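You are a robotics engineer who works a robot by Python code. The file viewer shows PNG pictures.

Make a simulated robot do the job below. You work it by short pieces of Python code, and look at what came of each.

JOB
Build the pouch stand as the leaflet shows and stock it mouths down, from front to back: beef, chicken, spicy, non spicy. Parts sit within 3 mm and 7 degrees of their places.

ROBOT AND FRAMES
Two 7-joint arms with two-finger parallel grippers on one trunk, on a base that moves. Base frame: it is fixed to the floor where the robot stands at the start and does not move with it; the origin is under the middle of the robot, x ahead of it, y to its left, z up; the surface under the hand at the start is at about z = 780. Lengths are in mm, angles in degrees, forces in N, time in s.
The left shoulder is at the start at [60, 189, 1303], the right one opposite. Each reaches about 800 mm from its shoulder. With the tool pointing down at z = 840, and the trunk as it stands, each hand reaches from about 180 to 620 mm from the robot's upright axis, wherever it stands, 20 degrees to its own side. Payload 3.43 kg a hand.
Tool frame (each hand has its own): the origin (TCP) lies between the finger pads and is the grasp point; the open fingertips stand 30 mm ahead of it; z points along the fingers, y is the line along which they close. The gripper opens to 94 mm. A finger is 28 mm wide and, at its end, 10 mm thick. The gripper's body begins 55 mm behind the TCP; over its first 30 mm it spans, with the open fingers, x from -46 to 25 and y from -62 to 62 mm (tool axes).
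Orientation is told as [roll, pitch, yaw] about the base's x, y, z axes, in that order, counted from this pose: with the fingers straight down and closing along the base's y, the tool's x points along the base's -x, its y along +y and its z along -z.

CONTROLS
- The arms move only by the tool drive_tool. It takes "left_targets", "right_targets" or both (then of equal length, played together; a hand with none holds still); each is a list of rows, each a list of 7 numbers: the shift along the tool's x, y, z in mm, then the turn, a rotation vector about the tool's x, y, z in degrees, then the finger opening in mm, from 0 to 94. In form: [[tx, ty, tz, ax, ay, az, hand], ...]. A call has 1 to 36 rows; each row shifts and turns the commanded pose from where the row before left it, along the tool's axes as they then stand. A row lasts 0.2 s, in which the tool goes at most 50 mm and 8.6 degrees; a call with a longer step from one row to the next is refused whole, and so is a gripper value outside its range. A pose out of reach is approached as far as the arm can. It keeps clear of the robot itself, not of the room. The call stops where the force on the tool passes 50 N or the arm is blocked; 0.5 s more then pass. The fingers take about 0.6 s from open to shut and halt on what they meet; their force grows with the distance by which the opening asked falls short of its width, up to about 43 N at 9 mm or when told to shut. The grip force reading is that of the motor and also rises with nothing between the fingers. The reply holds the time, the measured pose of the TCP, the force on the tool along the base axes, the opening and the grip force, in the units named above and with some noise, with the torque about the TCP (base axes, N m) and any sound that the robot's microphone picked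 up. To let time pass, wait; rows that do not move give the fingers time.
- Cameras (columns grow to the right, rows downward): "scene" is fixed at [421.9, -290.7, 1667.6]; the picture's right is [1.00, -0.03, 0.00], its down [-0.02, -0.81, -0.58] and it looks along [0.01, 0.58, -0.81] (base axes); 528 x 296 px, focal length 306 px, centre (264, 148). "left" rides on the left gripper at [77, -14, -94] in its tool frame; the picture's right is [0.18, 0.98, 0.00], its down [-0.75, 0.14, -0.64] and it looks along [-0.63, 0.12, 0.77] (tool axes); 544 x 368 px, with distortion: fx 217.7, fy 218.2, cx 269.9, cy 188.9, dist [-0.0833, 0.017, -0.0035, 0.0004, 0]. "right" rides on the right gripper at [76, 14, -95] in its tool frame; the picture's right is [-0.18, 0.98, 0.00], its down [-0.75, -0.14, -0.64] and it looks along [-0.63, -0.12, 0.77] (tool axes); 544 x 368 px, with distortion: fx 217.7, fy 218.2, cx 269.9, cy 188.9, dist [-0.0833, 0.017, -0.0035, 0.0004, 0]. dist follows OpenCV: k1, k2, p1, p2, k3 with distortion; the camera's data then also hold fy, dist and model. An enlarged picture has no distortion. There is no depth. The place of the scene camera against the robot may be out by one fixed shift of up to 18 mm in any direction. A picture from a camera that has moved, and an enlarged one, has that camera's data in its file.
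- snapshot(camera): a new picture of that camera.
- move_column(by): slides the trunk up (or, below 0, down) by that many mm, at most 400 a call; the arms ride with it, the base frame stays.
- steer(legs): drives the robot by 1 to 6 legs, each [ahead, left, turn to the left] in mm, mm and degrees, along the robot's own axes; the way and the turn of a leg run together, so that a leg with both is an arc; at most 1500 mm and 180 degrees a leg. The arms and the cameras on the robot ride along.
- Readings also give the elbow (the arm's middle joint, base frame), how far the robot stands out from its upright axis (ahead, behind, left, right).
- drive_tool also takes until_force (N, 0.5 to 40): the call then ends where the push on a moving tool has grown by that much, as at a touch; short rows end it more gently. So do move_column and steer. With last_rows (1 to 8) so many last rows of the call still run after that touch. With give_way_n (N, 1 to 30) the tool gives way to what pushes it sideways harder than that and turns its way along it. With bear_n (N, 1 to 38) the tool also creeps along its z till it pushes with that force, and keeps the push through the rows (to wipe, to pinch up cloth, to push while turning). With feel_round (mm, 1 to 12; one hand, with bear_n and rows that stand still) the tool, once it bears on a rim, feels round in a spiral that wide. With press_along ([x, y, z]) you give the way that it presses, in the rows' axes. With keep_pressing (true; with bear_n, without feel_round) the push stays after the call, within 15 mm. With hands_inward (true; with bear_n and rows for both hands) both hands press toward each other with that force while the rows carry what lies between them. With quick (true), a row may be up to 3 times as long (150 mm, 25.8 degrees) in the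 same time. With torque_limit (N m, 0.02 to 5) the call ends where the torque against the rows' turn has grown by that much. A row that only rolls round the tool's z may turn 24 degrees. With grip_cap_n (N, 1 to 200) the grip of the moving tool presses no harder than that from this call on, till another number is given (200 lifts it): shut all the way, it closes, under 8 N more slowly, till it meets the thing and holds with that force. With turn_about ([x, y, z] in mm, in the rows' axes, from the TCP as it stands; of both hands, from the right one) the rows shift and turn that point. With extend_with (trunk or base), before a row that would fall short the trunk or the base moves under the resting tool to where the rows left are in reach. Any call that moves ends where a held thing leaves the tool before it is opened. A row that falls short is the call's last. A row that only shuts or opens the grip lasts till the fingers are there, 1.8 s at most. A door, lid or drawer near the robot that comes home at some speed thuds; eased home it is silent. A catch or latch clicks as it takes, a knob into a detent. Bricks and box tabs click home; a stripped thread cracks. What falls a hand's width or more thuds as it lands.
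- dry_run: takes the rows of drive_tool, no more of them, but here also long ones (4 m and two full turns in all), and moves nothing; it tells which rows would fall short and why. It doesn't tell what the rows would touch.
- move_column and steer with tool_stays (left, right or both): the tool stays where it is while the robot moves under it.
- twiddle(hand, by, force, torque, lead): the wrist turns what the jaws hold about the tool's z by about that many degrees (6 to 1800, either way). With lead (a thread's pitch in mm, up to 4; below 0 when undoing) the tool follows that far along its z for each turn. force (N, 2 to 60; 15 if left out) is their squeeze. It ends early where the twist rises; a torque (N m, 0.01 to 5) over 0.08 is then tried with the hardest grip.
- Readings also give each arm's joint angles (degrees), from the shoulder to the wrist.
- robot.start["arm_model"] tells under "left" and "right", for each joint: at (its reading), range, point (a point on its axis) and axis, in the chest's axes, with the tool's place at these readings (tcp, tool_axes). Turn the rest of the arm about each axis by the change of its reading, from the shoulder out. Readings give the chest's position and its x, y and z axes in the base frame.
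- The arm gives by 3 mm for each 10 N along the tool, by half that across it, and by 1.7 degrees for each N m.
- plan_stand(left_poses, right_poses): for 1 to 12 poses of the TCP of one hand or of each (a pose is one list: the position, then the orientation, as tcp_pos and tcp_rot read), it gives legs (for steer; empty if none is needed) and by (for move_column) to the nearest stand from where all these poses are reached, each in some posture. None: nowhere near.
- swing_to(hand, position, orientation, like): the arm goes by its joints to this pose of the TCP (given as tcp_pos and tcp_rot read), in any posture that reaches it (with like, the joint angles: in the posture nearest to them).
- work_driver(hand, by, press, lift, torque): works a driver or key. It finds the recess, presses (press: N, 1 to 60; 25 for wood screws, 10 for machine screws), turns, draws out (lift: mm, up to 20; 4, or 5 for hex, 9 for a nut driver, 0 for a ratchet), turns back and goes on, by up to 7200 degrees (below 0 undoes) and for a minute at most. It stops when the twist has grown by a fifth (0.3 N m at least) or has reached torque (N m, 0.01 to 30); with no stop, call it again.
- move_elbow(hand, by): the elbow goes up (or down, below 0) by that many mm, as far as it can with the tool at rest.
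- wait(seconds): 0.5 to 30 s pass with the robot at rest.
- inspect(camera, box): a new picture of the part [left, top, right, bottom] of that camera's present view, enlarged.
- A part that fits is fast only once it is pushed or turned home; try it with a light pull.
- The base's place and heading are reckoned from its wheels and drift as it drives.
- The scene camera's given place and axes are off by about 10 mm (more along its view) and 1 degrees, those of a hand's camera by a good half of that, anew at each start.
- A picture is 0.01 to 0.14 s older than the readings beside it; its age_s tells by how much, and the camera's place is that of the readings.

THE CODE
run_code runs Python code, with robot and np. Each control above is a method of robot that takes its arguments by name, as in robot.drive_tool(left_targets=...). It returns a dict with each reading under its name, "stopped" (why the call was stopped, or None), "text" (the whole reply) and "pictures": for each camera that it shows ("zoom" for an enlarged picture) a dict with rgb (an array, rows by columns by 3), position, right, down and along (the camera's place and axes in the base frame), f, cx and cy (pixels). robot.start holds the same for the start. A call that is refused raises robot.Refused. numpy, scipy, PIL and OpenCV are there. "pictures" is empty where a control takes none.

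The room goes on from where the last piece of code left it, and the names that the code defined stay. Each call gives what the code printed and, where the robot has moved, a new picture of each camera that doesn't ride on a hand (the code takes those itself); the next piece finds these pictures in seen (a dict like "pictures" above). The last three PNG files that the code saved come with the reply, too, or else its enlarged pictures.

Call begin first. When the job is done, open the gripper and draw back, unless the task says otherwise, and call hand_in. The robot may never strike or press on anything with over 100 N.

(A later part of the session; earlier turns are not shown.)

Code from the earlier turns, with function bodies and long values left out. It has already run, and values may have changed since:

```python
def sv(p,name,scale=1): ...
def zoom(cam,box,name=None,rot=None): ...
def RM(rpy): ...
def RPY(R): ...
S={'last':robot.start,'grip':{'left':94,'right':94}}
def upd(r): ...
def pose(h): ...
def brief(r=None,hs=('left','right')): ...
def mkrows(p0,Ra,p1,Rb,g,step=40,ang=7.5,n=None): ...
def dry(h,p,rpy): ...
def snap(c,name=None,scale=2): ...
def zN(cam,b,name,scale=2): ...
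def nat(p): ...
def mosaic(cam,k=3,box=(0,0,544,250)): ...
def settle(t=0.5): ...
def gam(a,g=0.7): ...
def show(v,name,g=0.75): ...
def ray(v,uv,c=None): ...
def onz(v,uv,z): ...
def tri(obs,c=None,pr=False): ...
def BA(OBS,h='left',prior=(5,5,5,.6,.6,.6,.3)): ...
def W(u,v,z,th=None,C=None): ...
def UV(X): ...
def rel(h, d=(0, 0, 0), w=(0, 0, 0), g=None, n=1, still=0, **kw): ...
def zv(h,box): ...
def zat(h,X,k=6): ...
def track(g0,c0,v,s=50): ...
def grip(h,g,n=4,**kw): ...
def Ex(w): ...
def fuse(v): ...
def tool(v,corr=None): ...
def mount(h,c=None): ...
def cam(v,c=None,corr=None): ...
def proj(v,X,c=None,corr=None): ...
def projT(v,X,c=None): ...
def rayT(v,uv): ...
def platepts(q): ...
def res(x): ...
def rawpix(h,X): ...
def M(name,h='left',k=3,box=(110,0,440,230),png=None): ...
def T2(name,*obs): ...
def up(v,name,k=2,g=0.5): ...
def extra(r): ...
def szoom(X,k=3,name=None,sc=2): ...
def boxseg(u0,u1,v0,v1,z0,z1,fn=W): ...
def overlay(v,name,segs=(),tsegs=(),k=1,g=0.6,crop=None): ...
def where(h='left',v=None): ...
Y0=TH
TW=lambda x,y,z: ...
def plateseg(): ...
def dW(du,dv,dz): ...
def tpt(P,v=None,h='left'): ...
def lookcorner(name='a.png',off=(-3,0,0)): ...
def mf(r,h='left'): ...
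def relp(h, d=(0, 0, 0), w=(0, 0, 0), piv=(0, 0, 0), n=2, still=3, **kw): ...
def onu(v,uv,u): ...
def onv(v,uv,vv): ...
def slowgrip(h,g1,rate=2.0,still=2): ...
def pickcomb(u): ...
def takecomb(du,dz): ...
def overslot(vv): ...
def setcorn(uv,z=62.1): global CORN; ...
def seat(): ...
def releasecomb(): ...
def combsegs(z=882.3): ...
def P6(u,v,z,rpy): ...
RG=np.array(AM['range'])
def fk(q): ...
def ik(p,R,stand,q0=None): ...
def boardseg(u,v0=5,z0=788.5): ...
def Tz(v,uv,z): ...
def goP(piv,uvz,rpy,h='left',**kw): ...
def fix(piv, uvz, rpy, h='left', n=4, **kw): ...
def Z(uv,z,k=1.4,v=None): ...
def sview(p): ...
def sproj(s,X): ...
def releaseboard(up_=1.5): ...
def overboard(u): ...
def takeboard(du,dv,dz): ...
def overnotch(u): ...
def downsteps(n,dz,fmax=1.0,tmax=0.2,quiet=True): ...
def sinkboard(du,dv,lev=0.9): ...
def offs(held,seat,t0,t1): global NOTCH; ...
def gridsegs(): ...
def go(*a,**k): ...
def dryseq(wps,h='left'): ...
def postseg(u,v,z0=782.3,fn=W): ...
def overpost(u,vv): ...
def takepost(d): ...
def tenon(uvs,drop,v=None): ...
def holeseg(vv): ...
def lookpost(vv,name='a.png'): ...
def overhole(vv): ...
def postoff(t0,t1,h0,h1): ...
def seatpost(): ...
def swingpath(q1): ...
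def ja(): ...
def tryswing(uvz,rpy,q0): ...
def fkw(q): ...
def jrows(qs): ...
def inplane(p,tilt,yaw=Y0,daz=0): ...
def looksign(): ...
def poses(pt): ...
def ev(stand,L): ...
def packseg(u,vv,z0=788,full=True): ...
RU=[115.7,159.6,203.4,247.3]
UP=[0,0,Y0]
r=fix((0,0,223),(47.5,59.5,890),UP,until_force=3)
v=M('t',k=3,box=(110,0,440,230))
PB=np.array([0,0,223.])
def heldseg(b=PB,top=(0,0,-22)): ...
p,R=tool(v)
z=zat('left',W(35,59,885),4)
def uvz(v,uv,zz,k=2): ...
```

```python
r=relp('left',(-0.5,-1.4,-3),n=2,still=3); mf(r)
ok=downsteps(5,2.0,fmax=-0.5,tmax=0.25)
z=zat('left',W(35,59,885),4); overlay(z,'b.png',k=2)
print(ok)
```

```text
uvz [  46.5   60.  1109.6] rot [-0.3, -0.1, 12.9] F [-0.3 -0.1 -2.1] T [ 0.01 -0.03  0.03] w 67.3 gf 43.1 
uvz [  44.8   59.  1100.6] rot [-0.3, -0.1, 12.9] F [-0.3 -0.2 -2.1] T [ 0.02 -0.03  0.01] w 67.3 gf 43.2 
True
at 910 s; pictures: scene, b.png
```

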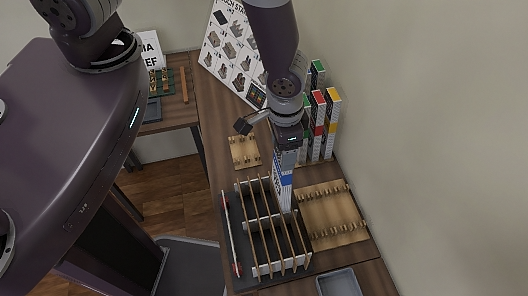

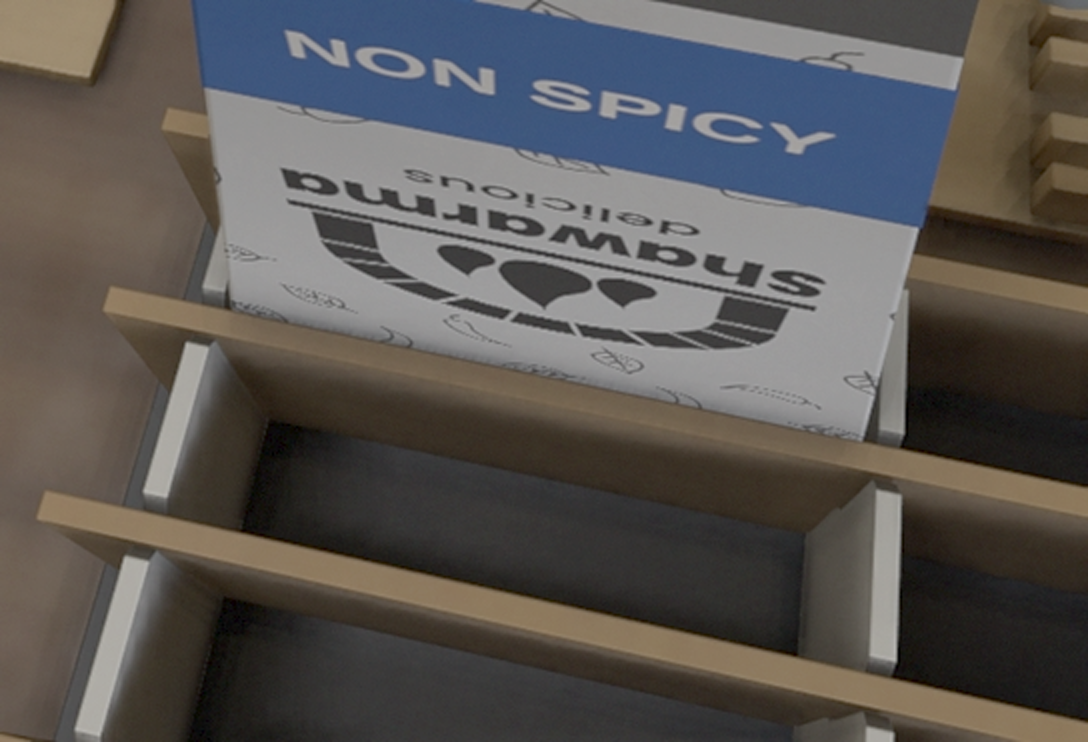

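```python
r=relp('left',(0.5,0,-35),n=7,still=3,until_force=3); mf(r)
r=relp('left',(0,0,-35),n=7,still=3,until_force=3); f,t=mf(r)
for i in range(8):
    r=relp('left',(0,0,-1.2),n=1,still=3); f,t=mf(r)
    if f[2]>0.5: break
ja()
```

```text
uvz [  46.8   58.3 1064.9] rot [-0.3, -0.1, 12.9] F [ 0.3  0.2 -2.2] T [-0.02 -0.05  0.  ] w 67.3 gf 42.6 
uvz [  47.4   59.6 1028. ] rot [-0.3, -0.1, 12.9] F [ 0.5  0.2 -2.4] T [-0.02  0.    0.  ] w 67.3 gf 43.3 
uvz [  47.8   59.7 1027.8] rot [-0.3, -0.1, 12.9] F [ 0.1  0.2 -2.2] T [ 0.   -0.04 -0.01] w 67.3 gf 42.6 
uvz [  48.9   58.3 1027. ] rot [-0.3, -0.1, 12.9] F [-0.2  0.3 -2. ] T [-0.01  0.    0.01] w 67.3 gf 43.2 
uvz [  47.    59.8 1025.4] rot [-0.3, -0.1, 12.9] F [ 0.3 -0.  -2.2] T [ 0.01 -0.04 -0.05] w 67.3 gf 42.4 
uvz [  47.7   59.6 1024.1] rot [-0.3, -0.2, 12.9] F [-0.3  0.1  1.2] T [ 0.72 -0.3   0.  ] w 67.2 gf 43.1 
[-4.4, 38.6, 52.2, 79.4, 1.2, 9.5, 26.5]
at 918 s; pictures: scene
```

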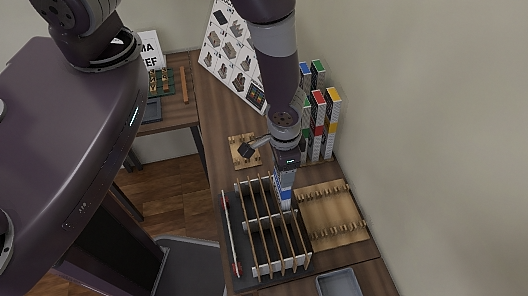

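```python
mf(settle()); mf(settle())
v=M('t',k=3,box=(110,0,440,230))
overlay(v,'a.png',gridsegs(),heldseg())
```

```text
uvz [  47.8   59.6 1024.1] rot [-0.3, -0.2, 12.9] F [0.  0.5 1.6] T [-0.15  0.   -0.04] w 67.2 gf 42.9 
uvz [  47.8   59.6 1024.1] rot [-0.3, -0.2, 12.9] F [-0.2  0.3  2.1] T [-0.03  0.02  0.03] w 67.2 gf 43.2
at 920 s; pictures: scene, a.png
```

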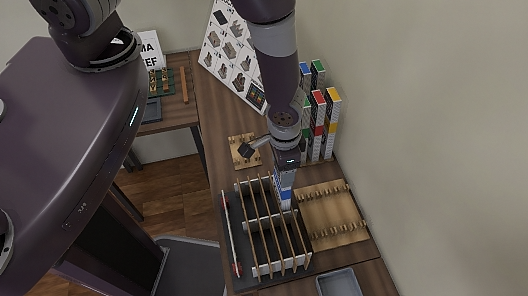

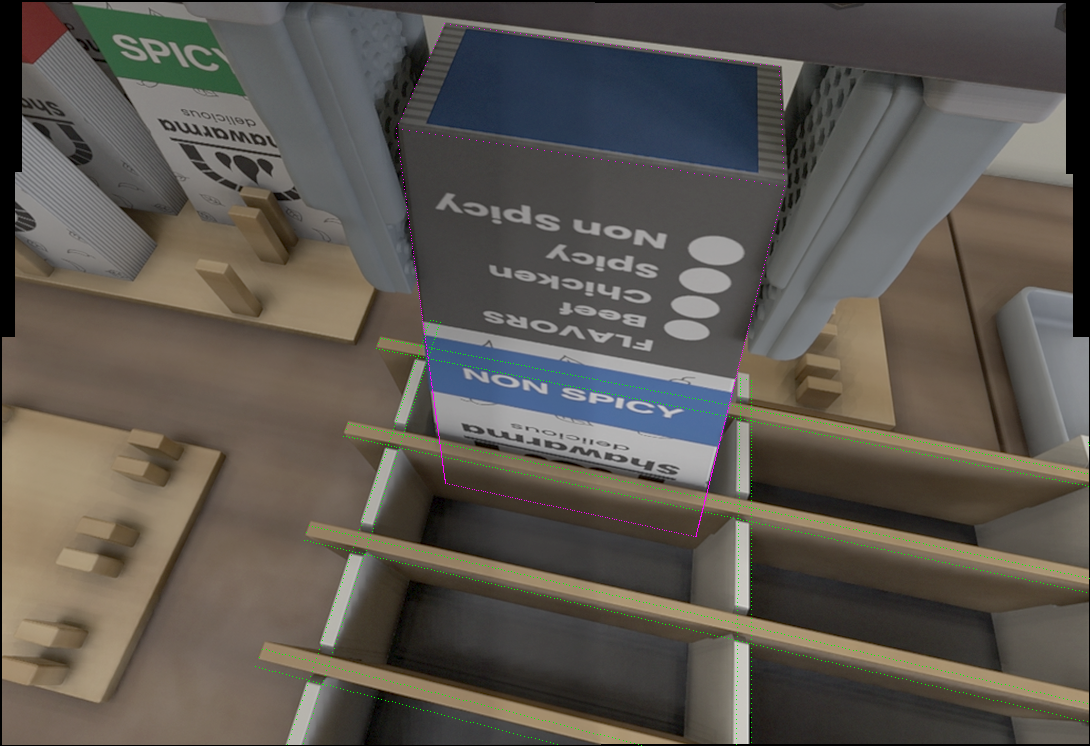

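```python
r=relp('left',(0,0,0.5),n=1,still=2); mf(r)
r=grip('left',84,n=5); mf(r)
r=relp('left',(0,0,70),n=4,still=2,until_force=4); mf(r)
v=M('t',k=3,box=(110,0,440,230))
overlay(v,'a.png',gridsegs()+packseg(47.5,59,z0=802.35))
```

```text
uvz [  47.6   59.9 1024.1] rot [-0.3, -0.1, 12.9] F [-0.1  0.1 -0.5] T [ 0.02 -0.01 -0.01] w 67.2 gf 42.7 
uvz [  47.9   59.9 1024.3] rot [-0.3, -0.1, 12.9] F [-0.3 -0.1 -0.4] T [-0.01 -0.02 -0.02] w 84.0 gf 0.0 
uvz [  48.1   57.7 1094.5] rot [-0.3, -0.1, 12.9] F [-0.2  0.8  0.1] T [ 0.01  0.05 -0.03] w 84.0 gf 0.1
at 926 s; pictures: scene, a.png
```

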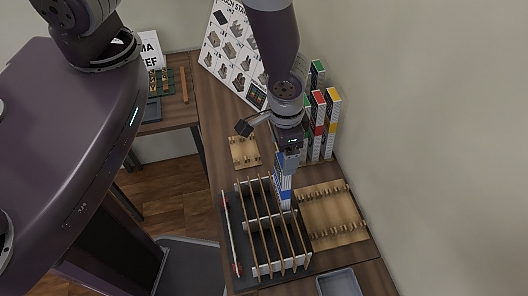

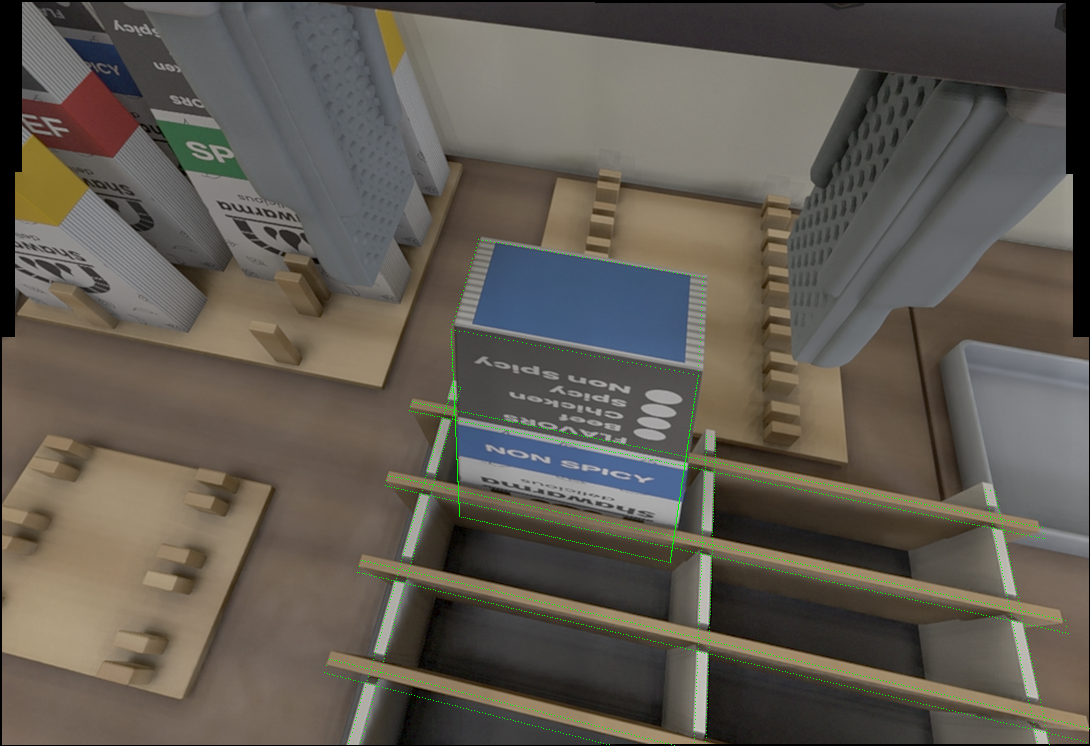

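```python
r=settle(); print(r['text'])
PI=[0,-9,Y0]
dryseq([(W(60,200,1110),UP),(W(198,368,1110),PI),(W(198,368,1011),PI),(W(198,368,1280),PI),(W(30,-58,1290),PI),(W(42,-58,1030),PI)])
dryseq([(W(60,200,1110),UP),(W(203,368,1110),UP),(W(203,368,1011),UP),(W(203,368,1280),UP),(W(46,-58,1290),UP),(W(46,-58,1030),UP)])
```

```text
t: 926.2
left_tcp_pos: [465.5, 108.4, 1094.4]
left_tcp_rot: [-0.3, -0.1, 12.9]
left_ft_force: [-0.1, -0.3, -0.4]
left_mean force: [-0.13, -0.03, -0.12]
left_torque: [0.07, -0.01, 0.01]
left_gripper_width: 84.0
left_gripper_force: 0.0
left_joint angles: [-4.3, 25.9, 50.1, 88.4, 0.9, 15.3, 26.8]
left_elbow: [355.7, 141.2, 1549.6]
right_tcp_pos: [200.4, -390.0, 1225.2]
right_tcp_rot: [0.1, 0.3, -10.2]
right_ft_force: [-0.4, -0.5, -0.2]
right_mean force: [-0.03, 0.13, 0.08]
right_torque: [-0.03, -0.02, 0.01]
right_gripper_width: 94.1
right_gripper_force: 0.1
right_joint angles: [48.0, 25.3, -5.6, 146.5, -0.6, 14.0, -47.7]
right_elbow: [146.7, -304.8, 1686.4]
trunk travel left (down, up): [-976.0, 14.0]
robot x, y, heading: [44.7, 22.5, -10.1]
stands out: [447.0, 263.0, 261.0, 439.0]
chest position: [45.1, 21.0, 1403.9]
chest axes: [[0.9836, -0.1804, -0.0012], [0.1804, 0.9836, 0.0007], [0.001, -0.0009, 1.0]]
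stops so far: 1, the hardest at 74 N
33 every row is in reach
33 every row is in reach
at 926 s; pictures: scene
```

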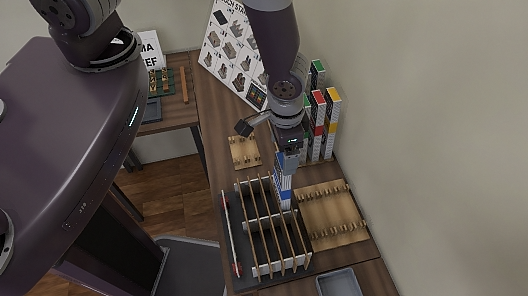

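```python
def chain(L,cz=1404,q0=None):
    q=np.array(S['last']['left_joint angles'],float) if q0 is None else q0
    for p in L:
        e,m,q=ik(W(*p[:3]),RM([0,p[3],Y0]),(44.7,22.5,-10.1,p[4] if len(p)>4 else cz),q)
        print(p,round(e,1),round(m),np.round(q))
print(RG)
chain([(203,368,1100,0),(203,368,1011,0),(203,368,1150,0),(203,368,1280,0),(120,150,1290,0),(46,-58,1290,0),(46,-58,1120,0),(46,-58,1025,0)])
print()
chain([(200,368,1100,-9),(200,368,1011,-9),(200,368,1150,-9),(200,368,1280,-9),(120,150,1290,-9),(43,-58,1290,-9),(43,-58,1120,-9),(43,-58,1025,-9),(43,-58,1025,-9,1300)])
print()
chain([(243,368,1100,-9),(243,368,1011,-9),(243,368,1150,-9),(243,368,1280,-9),(243,243,1280,-9),(243,243,1011,-9)])
```

```text
[[-129.  129.]
 [ -18.  155.]
 [ -26.   95.]
 [   2.  147.]
 [-164.  164.]
 [-115.   55.]
 [-172.  172.]]
(203, 368, 1100, 0) 0.0 20 [ 41.  58.  13.  73.  -0.  35. -18.]
(203, 368, 1011, 0) 0.0 24 [ 41.  73.  12.  64.  -0.  31. -18.]
(203, 368, 1150, 0) 0.0 17 [ 41.  61.  -6.  88.  -0.  38. -18.]
(203, 368, 1280, 0) 0.0 1 [ 41.  46.  -7.  86.  -0.  54. -18.]
(120, 150, 1290, 0) 0.0 13 [ 13.  30.  -6. 115.   0.  42.  10.]
(46, -58, 1290, 0) 0.0 10 [-20.  34.  -6. 108.   0.  45.  43.]
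(46, -58, 1120, 0) 0.0 28 [-20.  53.   2. 104.   0.  22.  42.]
(46, -58, 1025, 0) 0.0 31 [-20.  67.   5.  94.   0.  14.  42.]

(200, 368, 1100, -9) 0.0 30 [ 43.  43.  39.  65.   7.  25. -26.]
(200, 368, 1011, -9) 0.0 32 [ 43.  55.  48.  45.   8.  23. -26.]
(200, 368, 1150, -9) 0.0 21 [ 43.  30.  52.  56.   5.  34. -24.]
(200, 368, 1280, -9) 0.0 14 [ 43.  35.   6.  90.   5.  41. -23.]
(120, 150, 1290, -9) 0.0 23 [ 12.  11.  22. 106.  -3.  32.  14.]
(43, -58, 1290, -9) 0.0 19 [-23.  27.   2. 110. -11.  36.  55.]
(43, -58, 1120, -9) 0.1 39 [-23.  36.  30.  92. -24.  16.  69.]
(43, -58, 1025, -9) 0.0 39 [-23.  41.  56.  63. -25.  15.  70.]
(43, -58, 1025, -9, 1300) 0.0 29 [-23.  18.  64.  66. -15.  26.  59.]

(243, 368, 1100, -9) 0.0 21 [ 41.  49.  40.  48.   5.  34. -22.]
(243, 368, 1011, -9) 0.0 23 [ 41.  65.  41.  34.   5.  32. -22.]
(243, 368, 1150, -9) 0.0 20 [ 41.  47.  27.  63.   5.  35. -22.]
(243, 368, 1280, -9) 0.0 8 [ 41.  48.  -6.  84.   4.  47. -20.]
(243, 243, 1280, -9) 0.0 13 [26. 44. -6. 91.  1. 42. -4.]
(243, 243, 1011, -9) 0.0 28 [26. 76.  2. 76.  2. 17. -5.]
at 926 s; pictures: none, as the robot has not moved
```

```python
r=go('left',W(100,200,1105),UP,quiet=True); mf(r)
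r=go('left',W(180,368,1095),UP,quiet=True); mf(r)
r=go('left',W(203.4,368,1085),UP,quiet=True,until_force=5); mf(r)
r=fix((0,0,0),(203.4,368,1085),UP,until_force=5); mf(r)
v=M('t',k=3,box=(110,0,440,230))
overlay(v,'a.png',packseg(RU[2],368,full=False)+packseg(RU[1],368,full=False)+packseg(RU[3],368,full=False))
p,R=tool(v); print(UV(p),RPY(R)); ja()
szoom(W(203,368,1200),3,'s.png')
```

```text
uvz [  98.3  202.3 1104.4] rot [0.1, -0.2, 12.9] F [ 0.2  0.7 -0.5] T [-0.04 -0.    0.  ] w 84.0 gf 0.1 
uvz [ 180.2  368.4 1095.7] rot [0.0, 0.1, 12.9] F [ 0.6 -0.4  0.3] T [-0.02  0.   -0.03] w 84.0 gf 0.0 
uvz [ 203.9  367.5 1084.8] rot [-0.1, 0.1, 12.9] F [0.3 0.3 0.1] T [ 0.01 -0.01  0.01] w 84.0 gf 0.0 
uvz [ 203.7  367.5 1085. ] rot [-0.1, 0.1, 12.9] F [-0.1 -0.   0.3] T [0.   0.01 0.  ] w 84.0 gf 0.0 
[ 203.16054628  367.78739342 1084.710816  ] [-0.11839337  0.11101723 12.86503556]
[41.6, 52.3, 31.3, 58.8, 0.2, 37.7, -18.5]
at 934 s; pictures: scene, a.png, s.png
```

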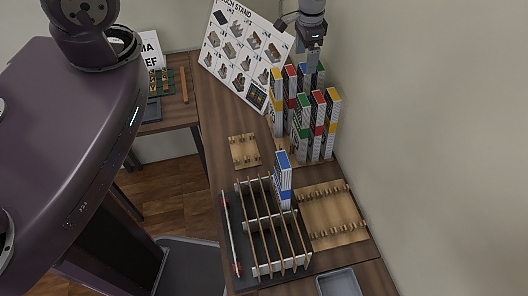

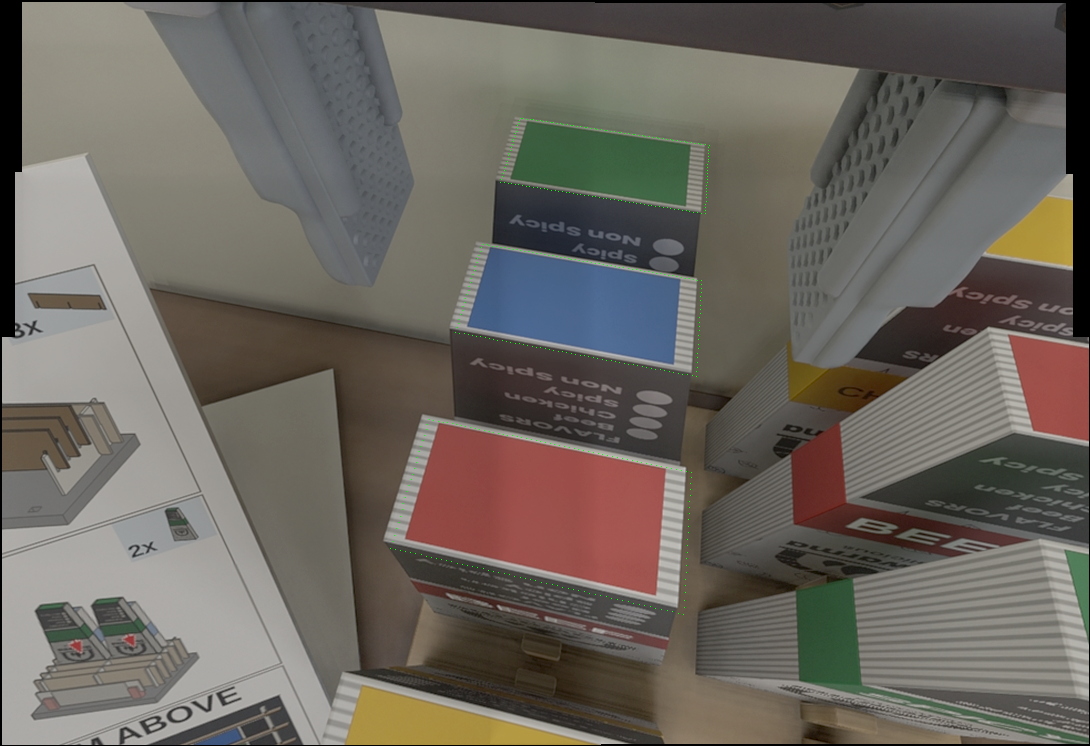

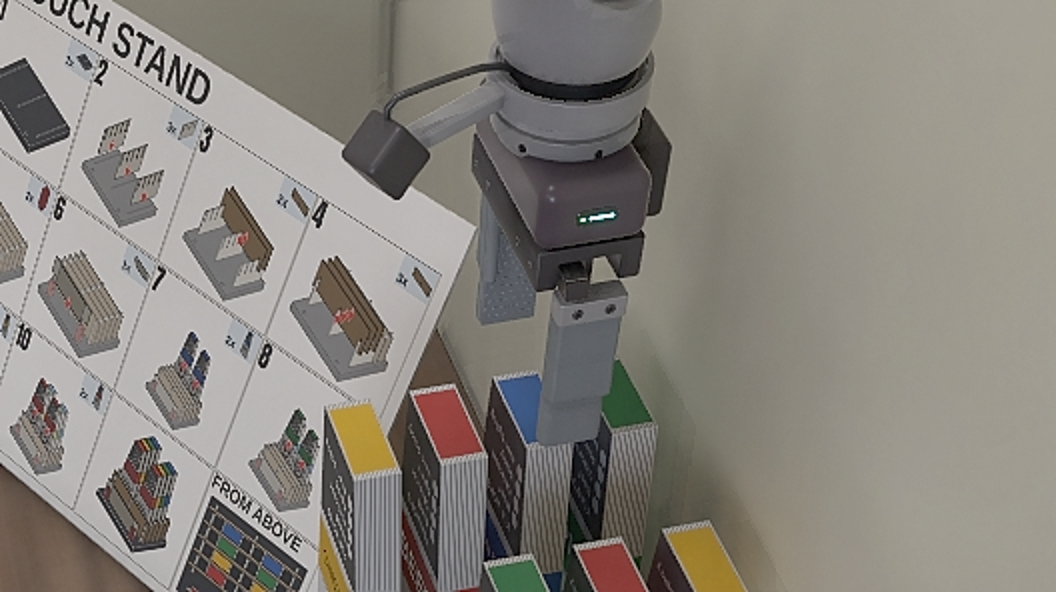

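```python
r=go('left',W(203.6,369,1011),UP,until_force=4,quiet=True); mf(r)
r=fix((0,0,0),(203.6,369,1011),UP,until_force=4); mf(r)
v=M('t',k=3,box=(110,0,440,230))
overlay(v,'a.png',packseg(RU[2],369,full=False),heldseg()[:4])
p,R=tool(v); print(UV(p),RPY(R)); ja()
```

```text
uvz [ 203.6  368.3 1011.3] rot [0.3, -0.4, 12.9] F [ 1.  -0.2 -0.3] T [0.02 0.01 0.02] w 84.0 gf 0.1 
uvz [ 203.3  369.6 1010.4] rot [-0.1, 0.0, 13.2] F [-0.5 -0.1  0.2] T [-0.01 -0.03  0.02] w 84.0 gf 0.0 
[ 203.51814359  369.39327174 1011.10046814] [-0.02310016 -0.00498077 13.18057649]
[41.7, 65.5, 29.7, 50.6, 0.0, 34.2, -18.2]
at 940 s; pictures: scene, a.png
```

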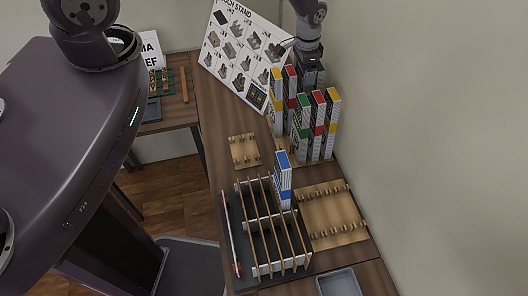

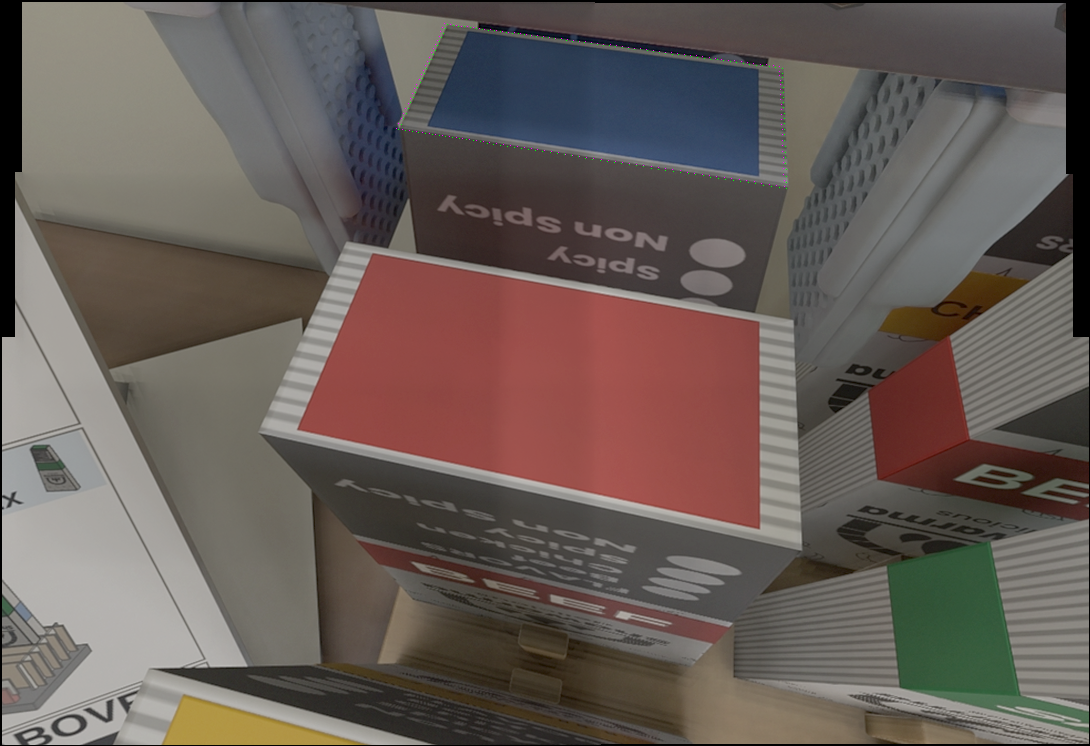

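```python
r=grip('left',50,n=6); mf(r)
r=relp('left',(0,0,8),n=2,still=3); mf(r)
r=go('left',W(203.6,369,1070),UP,until_force=5,quiet=True); mf(r)
if not r['stopped']:
    r=go('left',W(203.6,369,1200),UP,until_force=5,quiet=True); mf(r)
ja(); print(S['last']['chest position'])
v=M('t',k=3,box=(110,0,440,230))
overlay(v,'a.png',(),heldseg())
```

```text
uvz [ 203.5  369.8 1010.4] rot [0.0, 0.1, 13.2] F [ 0.2 -0.2 -0.2] T [ 0.05 -0.02  0.01] w 67.2 gf 43.0 
uvz [ 204.2  370.4 1018.6] rot [-0.1, 0.1, 13.2] F [ 0.  0. -2.] T [-0.02  0.01  0.02] w 67.2 gf 42.9 
uvz [ 202.7  368.2 1070.3] rot [-0.1, 0.1, 13.2] F [ 0.7  0.  -2.6] T [ 0.   -0.03  0.02] w 67.2 gf 43.4 
uvz [ 203.4  368.8 1199.6] rot [0.1, 0.1, 12.7] F [-0.7  0.3 -1.5] T [-0.05  0.    0.04] w 67.2 gf 42.9 
[41.7, 38.0, 28.2, 66.1, 0.0, 47.8, -18.6]
[44.2, 22.9, 1403.8]
at 951 s; pictures: scene, a.png
```

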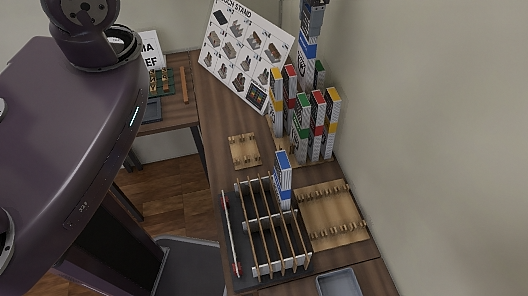

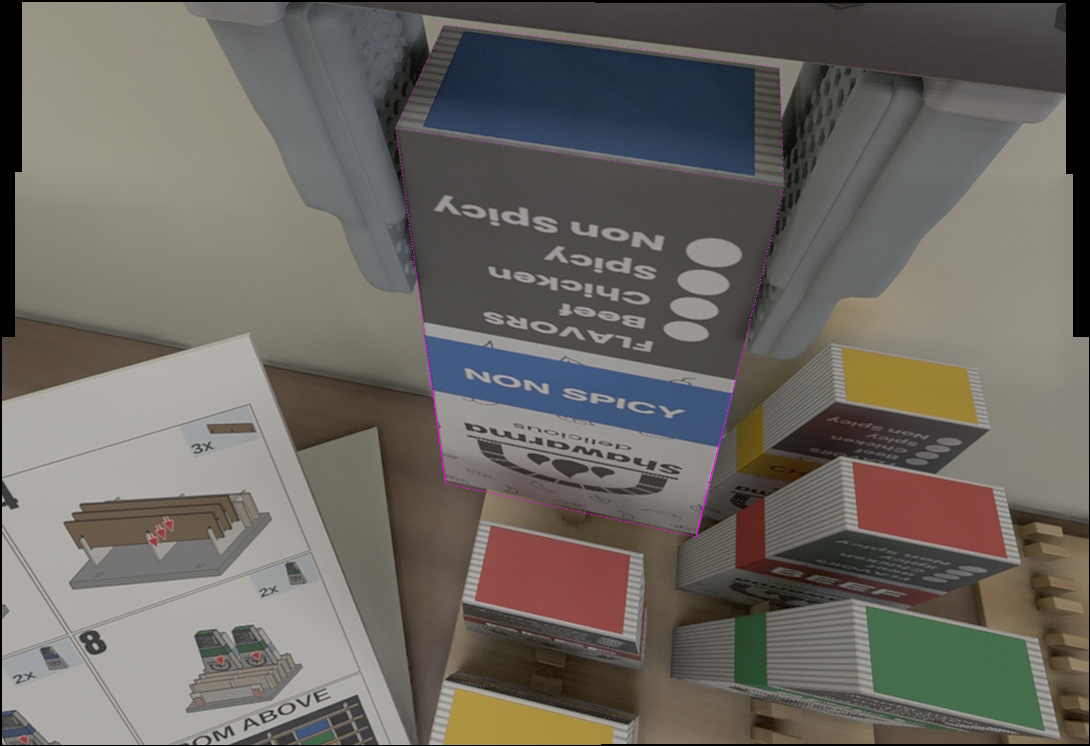

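```python
r=upd(robot.move_column(by=11)); mf(r); print(r['chest position'])
dryseq([(W(203.6,369,1270),UP),(W(150,300,1280),UP),(W(100,150,1285),UP),(W(100,-58,1285),UP),(W(47,-58,1285),UP),(W(47,-58,1025),UP)])
r=go('left',W(203.6,369,1270),UP,step=20,quiet=True); mf(r); ja(); print(r['chest position'])
szoom(W(203,368,1050),4,'s.png')
```

```text
uvz [ 203.7  370.  1210.4] rot [0.1, 0.0, 12.7] F [-0.2 -0.6 -2.2] T [ 0.01 -0.01 -0.01] w 67.2 gf 43.4 
[45.4, 23.2, 1413.4]
21 every row is in reach
uvz [ 202.2  368.4 1270.6] rot [0.1, 0.1, 12.7] F [ 0.1  0.5 -3.2] T [ 0.01 -0.03  0.01] w 67.2 gf 43.1 
[41.6, 31.1, 28.0, 65.6, 0.0, 55.3, -18.5]
[45.2, 22.6, 1415.0]
at 954 s; pictures: scene, s.png
```

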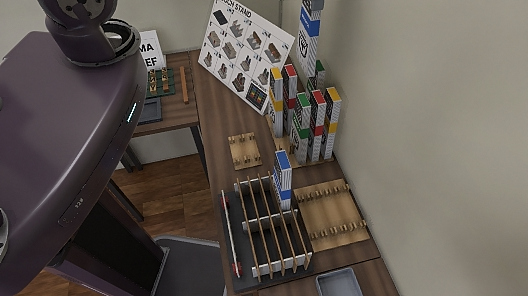

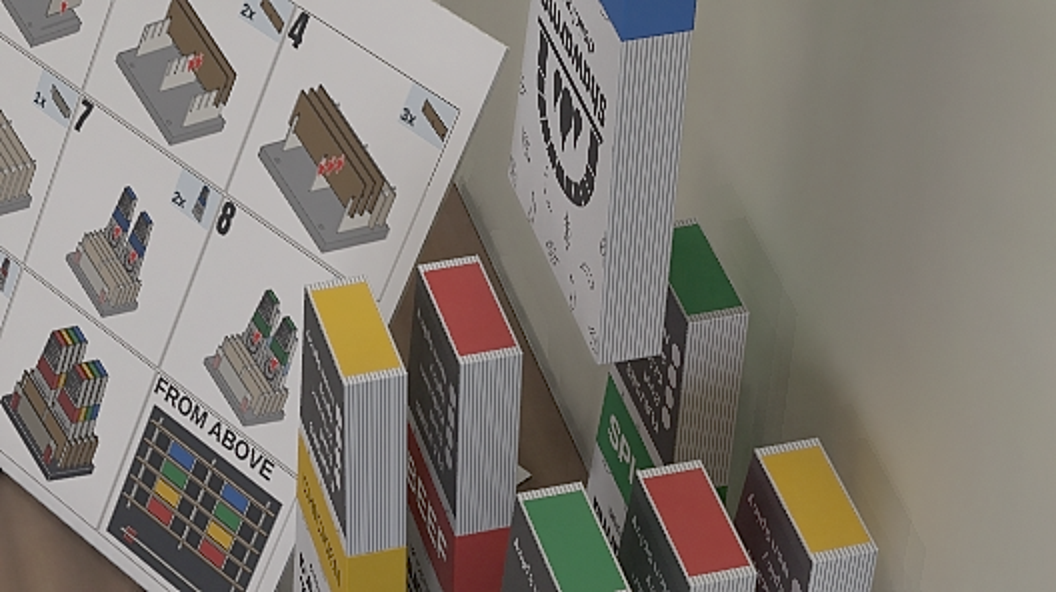

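```python
r=go('left',W(185,325,1276),UP,step=12,quiet=True); mf(r); ja()
r=go('left',W(115,160,1285),UP,step=25,quiet=True); mf(r); ja()
r=go('left',W(100,-58,1285),UP,step=25,quiet=True); mf(r); ja()
r=go('left',W(47.5,-62,1200),UP,step=20,quiet=True); mf(r); ja()
r=go('left',W(47.3,-59,1113),UP,until_force=3,quiet=True); mf(r); ja()
r=fix(PB,(47.3,-59,890),UP,until_force=3); mf(r)
v=M('t',k=3,box=(110,0,440,230))
overlay(v,'a.png',gridsegs(),heldseg())
p,R=tool(v); print(UV(p),RPY(R),UV(p+R@PB)); ja()
z=zat('left',W(35,-58,885),4); overlay(z,'b.png',k=2)
```

```text
uvz [ 185.2  324.7 1275.6] rot [0.1, -0.3, 13.3] F [-0.6  0.8 -1.5] T [-0.02  0.01 -0.02] w 67.2 gf 43.6 
[37.1, 24.3, 30.6, 73.5, 0.2, 51.3, -13.6]
uvz [ 113.8  158.2 1286.3] rot [-0.2, 0.2, 12.7] F [ 0.3 -0.4 -1.8] T [-0.01  0.03  0.01] w 67.2 gf 43.6 
[14.4, 7.9, 36.5, 91.2, 0.3, 44.4, 8.5]
uvz [ 101.6  -54.7 1284. ] rot [-0.1, 0.1, 12.7] F [ 0.1  0.1 -2.2] T [0.01 0.02 0.01] w 67.2 gf 43.0 
[-14.2, 23.3, 29.5, 75.0, 0.3, 52.1, 37.2]
uvz [  46.9  -62.3 1199.3] rot [0.4, -0.2, 12.8] F [ 0.  -0.3 -1.9] T [ 0.01 -0.02  0.02] w 67.2 gf 43.1 
[-19.8, 24.1, 38.1, 81.4, -0.5, 36.6, 43.4]
uvz [  49.3  -58.8 1113.4] rot [0.0, 0.1, 13.3] F [-0.5  0.2 -2.4] T [0.01 0.02 0.  ] w 67.2 gf 42.9 
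[-19.1, 35.7, 41.6, 75.9, 0.2, 26.8, 42.6]
uvz [  47.1  -59.7 1112.4] rot [0.0, -0.3, 12.8] F [ 0.1 -0.  -2.1] T [ 0.    0.   -0.03] w 67.2 gf 42.7 
[  47.05528027  -60.15753303 1112.69189384] [-0.03904549 -0.29190529 12.70055846] [ 48.19079753 -60.31390358 889.69483971]
[-19.5, 35.3, 42.0, 76.3, -0.4, 26.1, 43.0]
at 969 s; pictures: scene, a.png, b.png
```

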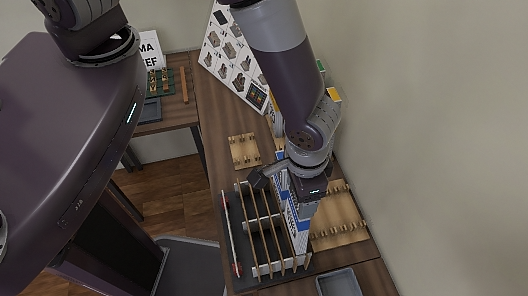

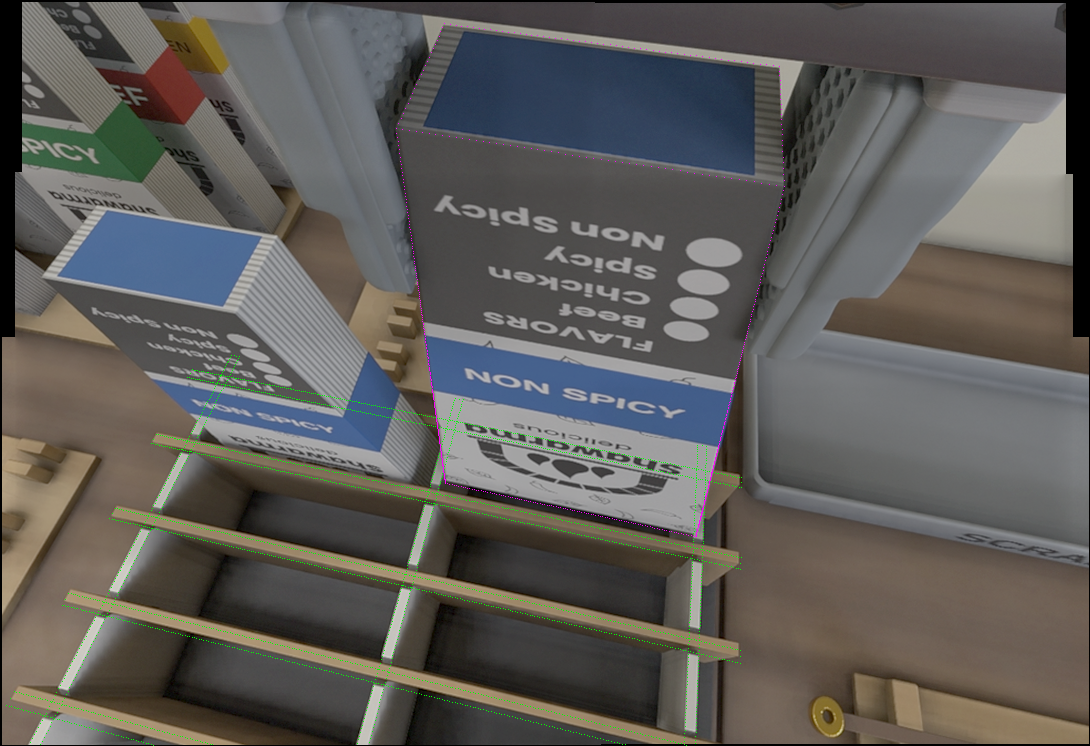

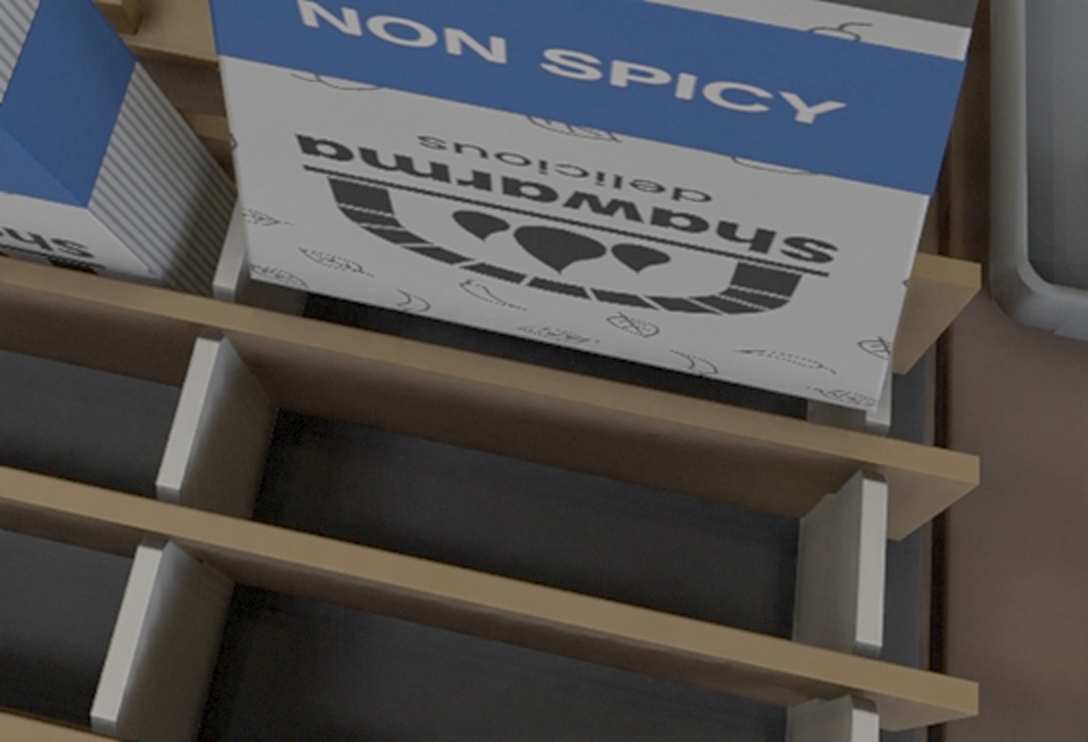

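```python
def meas(z,pl,pr,bd,cl,cr,zb):
    A=uvz(z,pl,zb); B=uvz(z,pr,zb); b=np.array([uvz(z,q,882) for q in bd]); l=np.array([uvz(z,q,882.3) for q in cl]); rr=np.array([uvz(z,q,882.3) for q in cr])
    k,c=np.polyfit(b[:,1],b[:,0],1); mid=(A+B)/2
    gap=mid[0]-(k*mid[1]+c); vc=(l[:,1].mean()+rr[:,1].mean())/2
    yaw=np.degrees((A[0]-B[0])/(A[1]-B[1])-k)
    print('pack',A,B,'w',round(A[1]-B[1],1),'cell',l[:,1],rr[:,1],'board',b[:,0])
    print('du',round(1.55-gap,2),'dv',round(vc-mid[1],2),'dyaw',round(yaw,2))
    return np.array([1.55-gap,vc-mid[1],yaw])
d=meas(z,(250,277),(877,409),[(0,255),(500,357),(979,457)],[(221,340),(179,488)],[(863,474),(858,644)],889.7)
```

```text
pack [ 37.7  -5.5 889.7] [  37.5 -115.5  889.7] w 110.0 cell [-2.  -1.8] [-114.7 -115.2] board [34.4 34.9 35. ]
du -1.24 dv 2.07 dyaw 0.3
at 969 s; pictures: none, as the robot has not moved
```

```python
r=relp('left',(-1.1,2.0,-4),n=2,still=3); mf(r)
settle(); z=zat('left',W(35,-58,885),4); overlay(z,'b.png',k=2)
p,R=tool(z); print(UV(p+R@PB))
```

```text
uvz [  45.6  -59.1 1109.7] rot [0.0, -0.3, 12.8] F [ 0.1 -0.3 -2.4] T [-0.   -0.05 -0.03] w 67.2 gf 43.0 
[ 46.93427571 -59.06260251 886.28293013]
at 970 s; pictures: scene, b.png
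```

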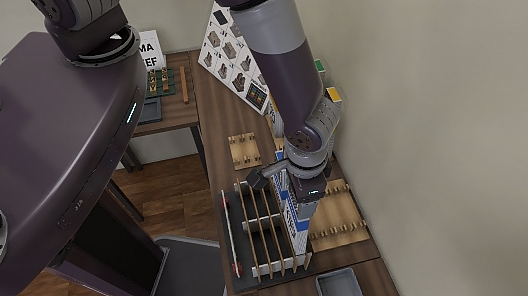

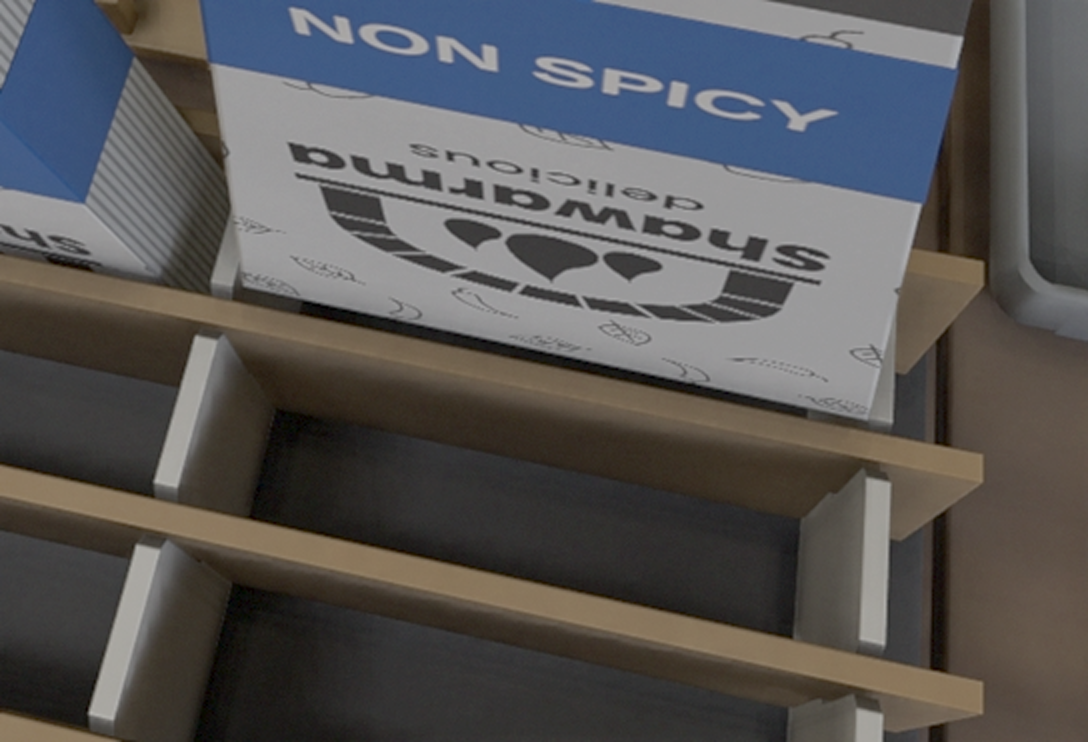

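```python
d=meas(z,(241,286),(867,418),[(0,255),(500,355),(982,454)],[(217,338),(175,487)],[(866,472),(860,643)],886.8)
def sink(extra=(0,0)):
    if not downsteps(5,2.0,fmax=-0.5,tmax=0.25): return False
    zc=UV(S['last']['left_tcp_pos'])[2]; dz=(zc-1029)/2
    for i in range(2):
        r=relp('left',(extra[0]/2,extra[1]/2,-dz),n=7,still=3,until_force=3); f,t=mf(r)
        if r['stopped']: return False
    for i in range(9):
        r=relp('left',(0,0,-1.2),n=1,still=3); f,t=mf(r)
        if f[2]>0.5: break
    mf(settle()); return True
r=relp('left',(0,0.6,0),n=1,still=2)
print(sink()); ja()
```

```text
pack [ 36.1  -4.3 886.8] [  36.  -113.8  886.8] w 109.5 cell [-1.7 -1.5] [-114.7 -115. ] board [33.9 34.8 35.2]
du 0.22 dv 0.83 dyaw 0.48
uvz [  44.3  -56.4 1098.7] rot [0.0, -0.3, 12.8] F [ 0.2  0.1 -2.6] T [-0.02  0.02  0.01] w 67.2 gf 43.9 
uvz [  43.8  -56.7 1064.6] rot [0.0, -0.3, 12.8] F [ 0.2  0.  -2.2] T [-0.01  0.05  0.  ] w 67.2 gf 43.1 
uvz [  44.3  -56.  1029.2] rot [0.0, -0.3, 12.8] F [-0.3 -0.1 -2.6] T [-0.03  0.03 -0.01] w 67.2 gf 43.7 
uvz [  45.7  -57.3 1027.9] rot [0.0, -0.3, 12.8] F [ 0.2 -0.2 -2.5] T [-0.02  0.01  0.02] w 67.2 gf 42.8 
uvz [  45.7  -57.5 1027.4] rot [0.0, -0.3, 12.8] F [-0.1 -0.  -2. ] T [-0.03  0.02  0.  ] w 67.2 gf 43.5 
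uvz [  45.3  -57.1 1025.5] rot [0.0, -0.3, 12.8] F [-0.3 -0.  -1.8] T [ 0.02 -0.   -0.05] w 67.2 gf 42.7 
uvz [  44.8  -56.7 1025.5] rot [-0.1, -0.4, 12.7] F [ 0.1 -0.2  2. ] T [ 0.12 -0.05 -0.02] w 67.2 gf 43.3 
uvz [  45.   -56.7 1025.5] rot [-0.1, -0.4, 12.7] F [ 0.6 -0.4  2.4] T [ 0.13 -0.08 -0.01] w 67.2 gf 43.2 
True
[-19.4, 50.1, 42.8, 67.2, -0.5, 19.5, 43.0]
at 983 s; pictures: scene
```

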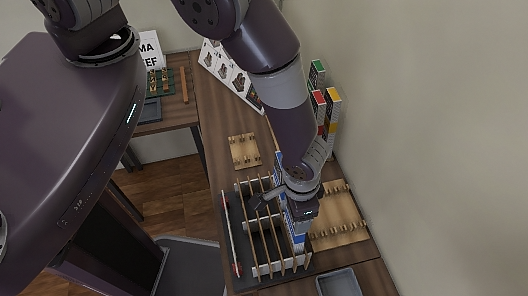

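```python
def release():
    r=relp('left',(0,0,0.5),n=1,still=2); mf(r)
    r=grip('left',84,n=5); mf(r)
    r=relp('left',(0,0,75),n=4,still=2,until_force=4); mf(r); return r
release()
v=M('t',k=3,box=(110,0,440,230))
overlay(v,'a.png',gridsegs()+packseg(47.5,59,z0=802.35)+packseg(47.5,-58,z0=802.35))
```

```text
uvz [  45.1  -56.5 1025.6] rot [0.0, -0.4, 12.8] F [0.7 0.  0.1] T [ 0.1  -0.15 -0.04] w 67.2 gf 43.2 
uvz [  46.1  -58.1 1024.5] rot [0.1, -0.4, 12.8] F [-0.2  0.1 -0.1] T [0.01 0.01 0.01] w 84.3 gf 0.0 
uvz [  44.2  -58.6 1098.3] rot [0.1, -0.4, 12.8] F [-0.1 -0.1  0. ] T [ 0.02 -0.04  0.02] w 84.3 gf 0.0
at 989 s; pictures: scene, a.png
```

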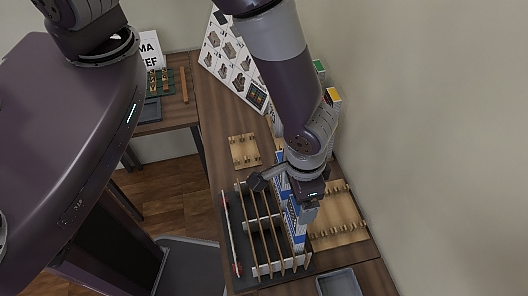

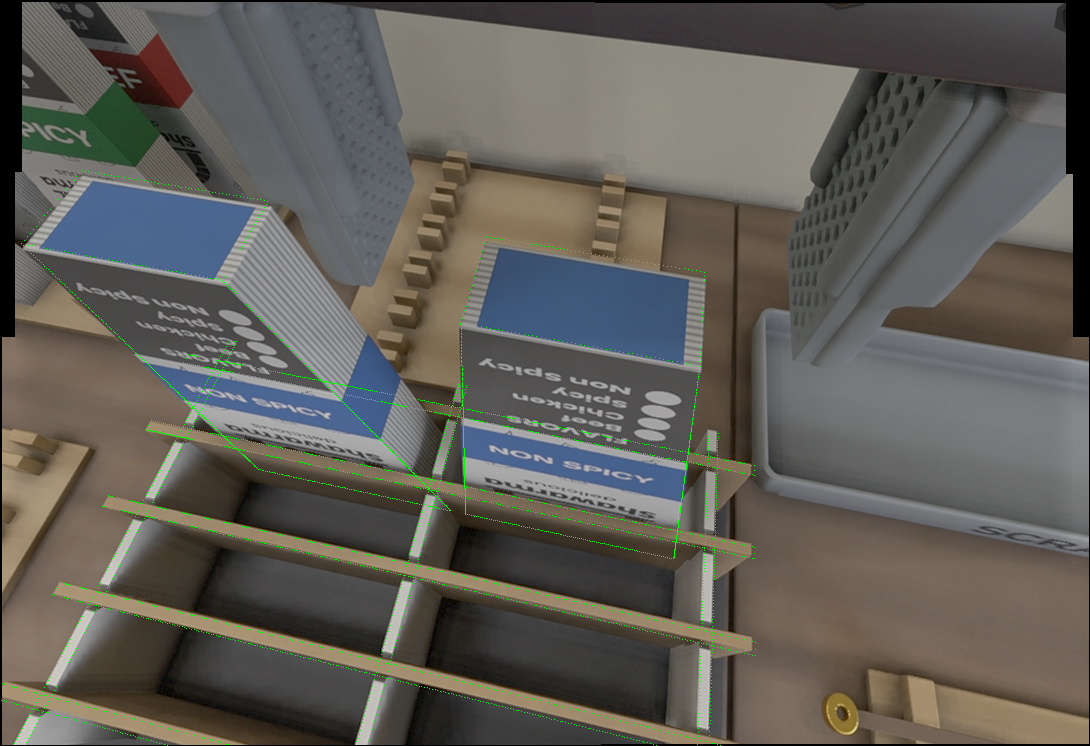

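```python
r=go('left',W(60,0,1115),UP,quiet=True); mf(r)
r=go('left',W(159.6,243,1105),UP,quiet=True); mf(r)
def approach(u,vv,zz=1011,rpy=UP):
    r=go('left',W(u,vv,1080),rpy,quiet=True,until_force=4); 
    r=fix((0,0,0),(u,vv,1080),rpy,until_force=4); mf(r)
    r=go('left',W(u,vv,zz),rpy,until_force=4,quiet=True); mf(r)
    if not r['stopped']:
        r=fix((0,0,0),(u,vv,zz),rpy,until_force=4); mf(r)
    v=M('t',k=3,box=(110,0,440,230))
    overlay(v,'a.png',(),heldseg())
    p,R=tool(v); print(UV(p),RPY(R)); ja()
approach(159.6,243.5)
```

```text
uvz [  61.4    1.7 1115.2] rot [-0.5, 0.4, 12.8] F [-0.4  0.6 -0.2] T [ 0.03 -0.02  0.03] w 84.3 gf 0.0 
uvz [ 158.7  244.1 1106.6] rot [0.2, 0.0, 13.2] F [-0.4 -0.   0.3] T [ 0.    0.01 -0.02] w 84.3 gf 0.1 
uvz [ 160.1  243.6 1079.9] rot [0.1, -0.4, 12.5] F [-0.   0.2 -0.1] T [0.01 0.03 0.01] w 84.3 gf 0.1 
uvz [ 159.1  242.3 1010.4] rot [-0.1, 0.1, 13.2] F [-0.3 -0.5  0.7] T [ 0.    0.02 -0.03] w 84.3 gf 0.0 
uvz [ 159.8  244.  1011.7] rot [-0.2, 0.2, 12.6] F [-0.5 -0.2 -0.2] T [-0.   -0.02  0.  ] w 84.3 gf 0.1 
[ 159.83462782  243.40160705 1011.5289969 ] [-0.18058003  0.22182333 12.61780524]
[27.0, 54.8, 40.4, 64.1, 0.6, 20.8, -4.6]
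at 1002 s; pictures: scene, a.png
```

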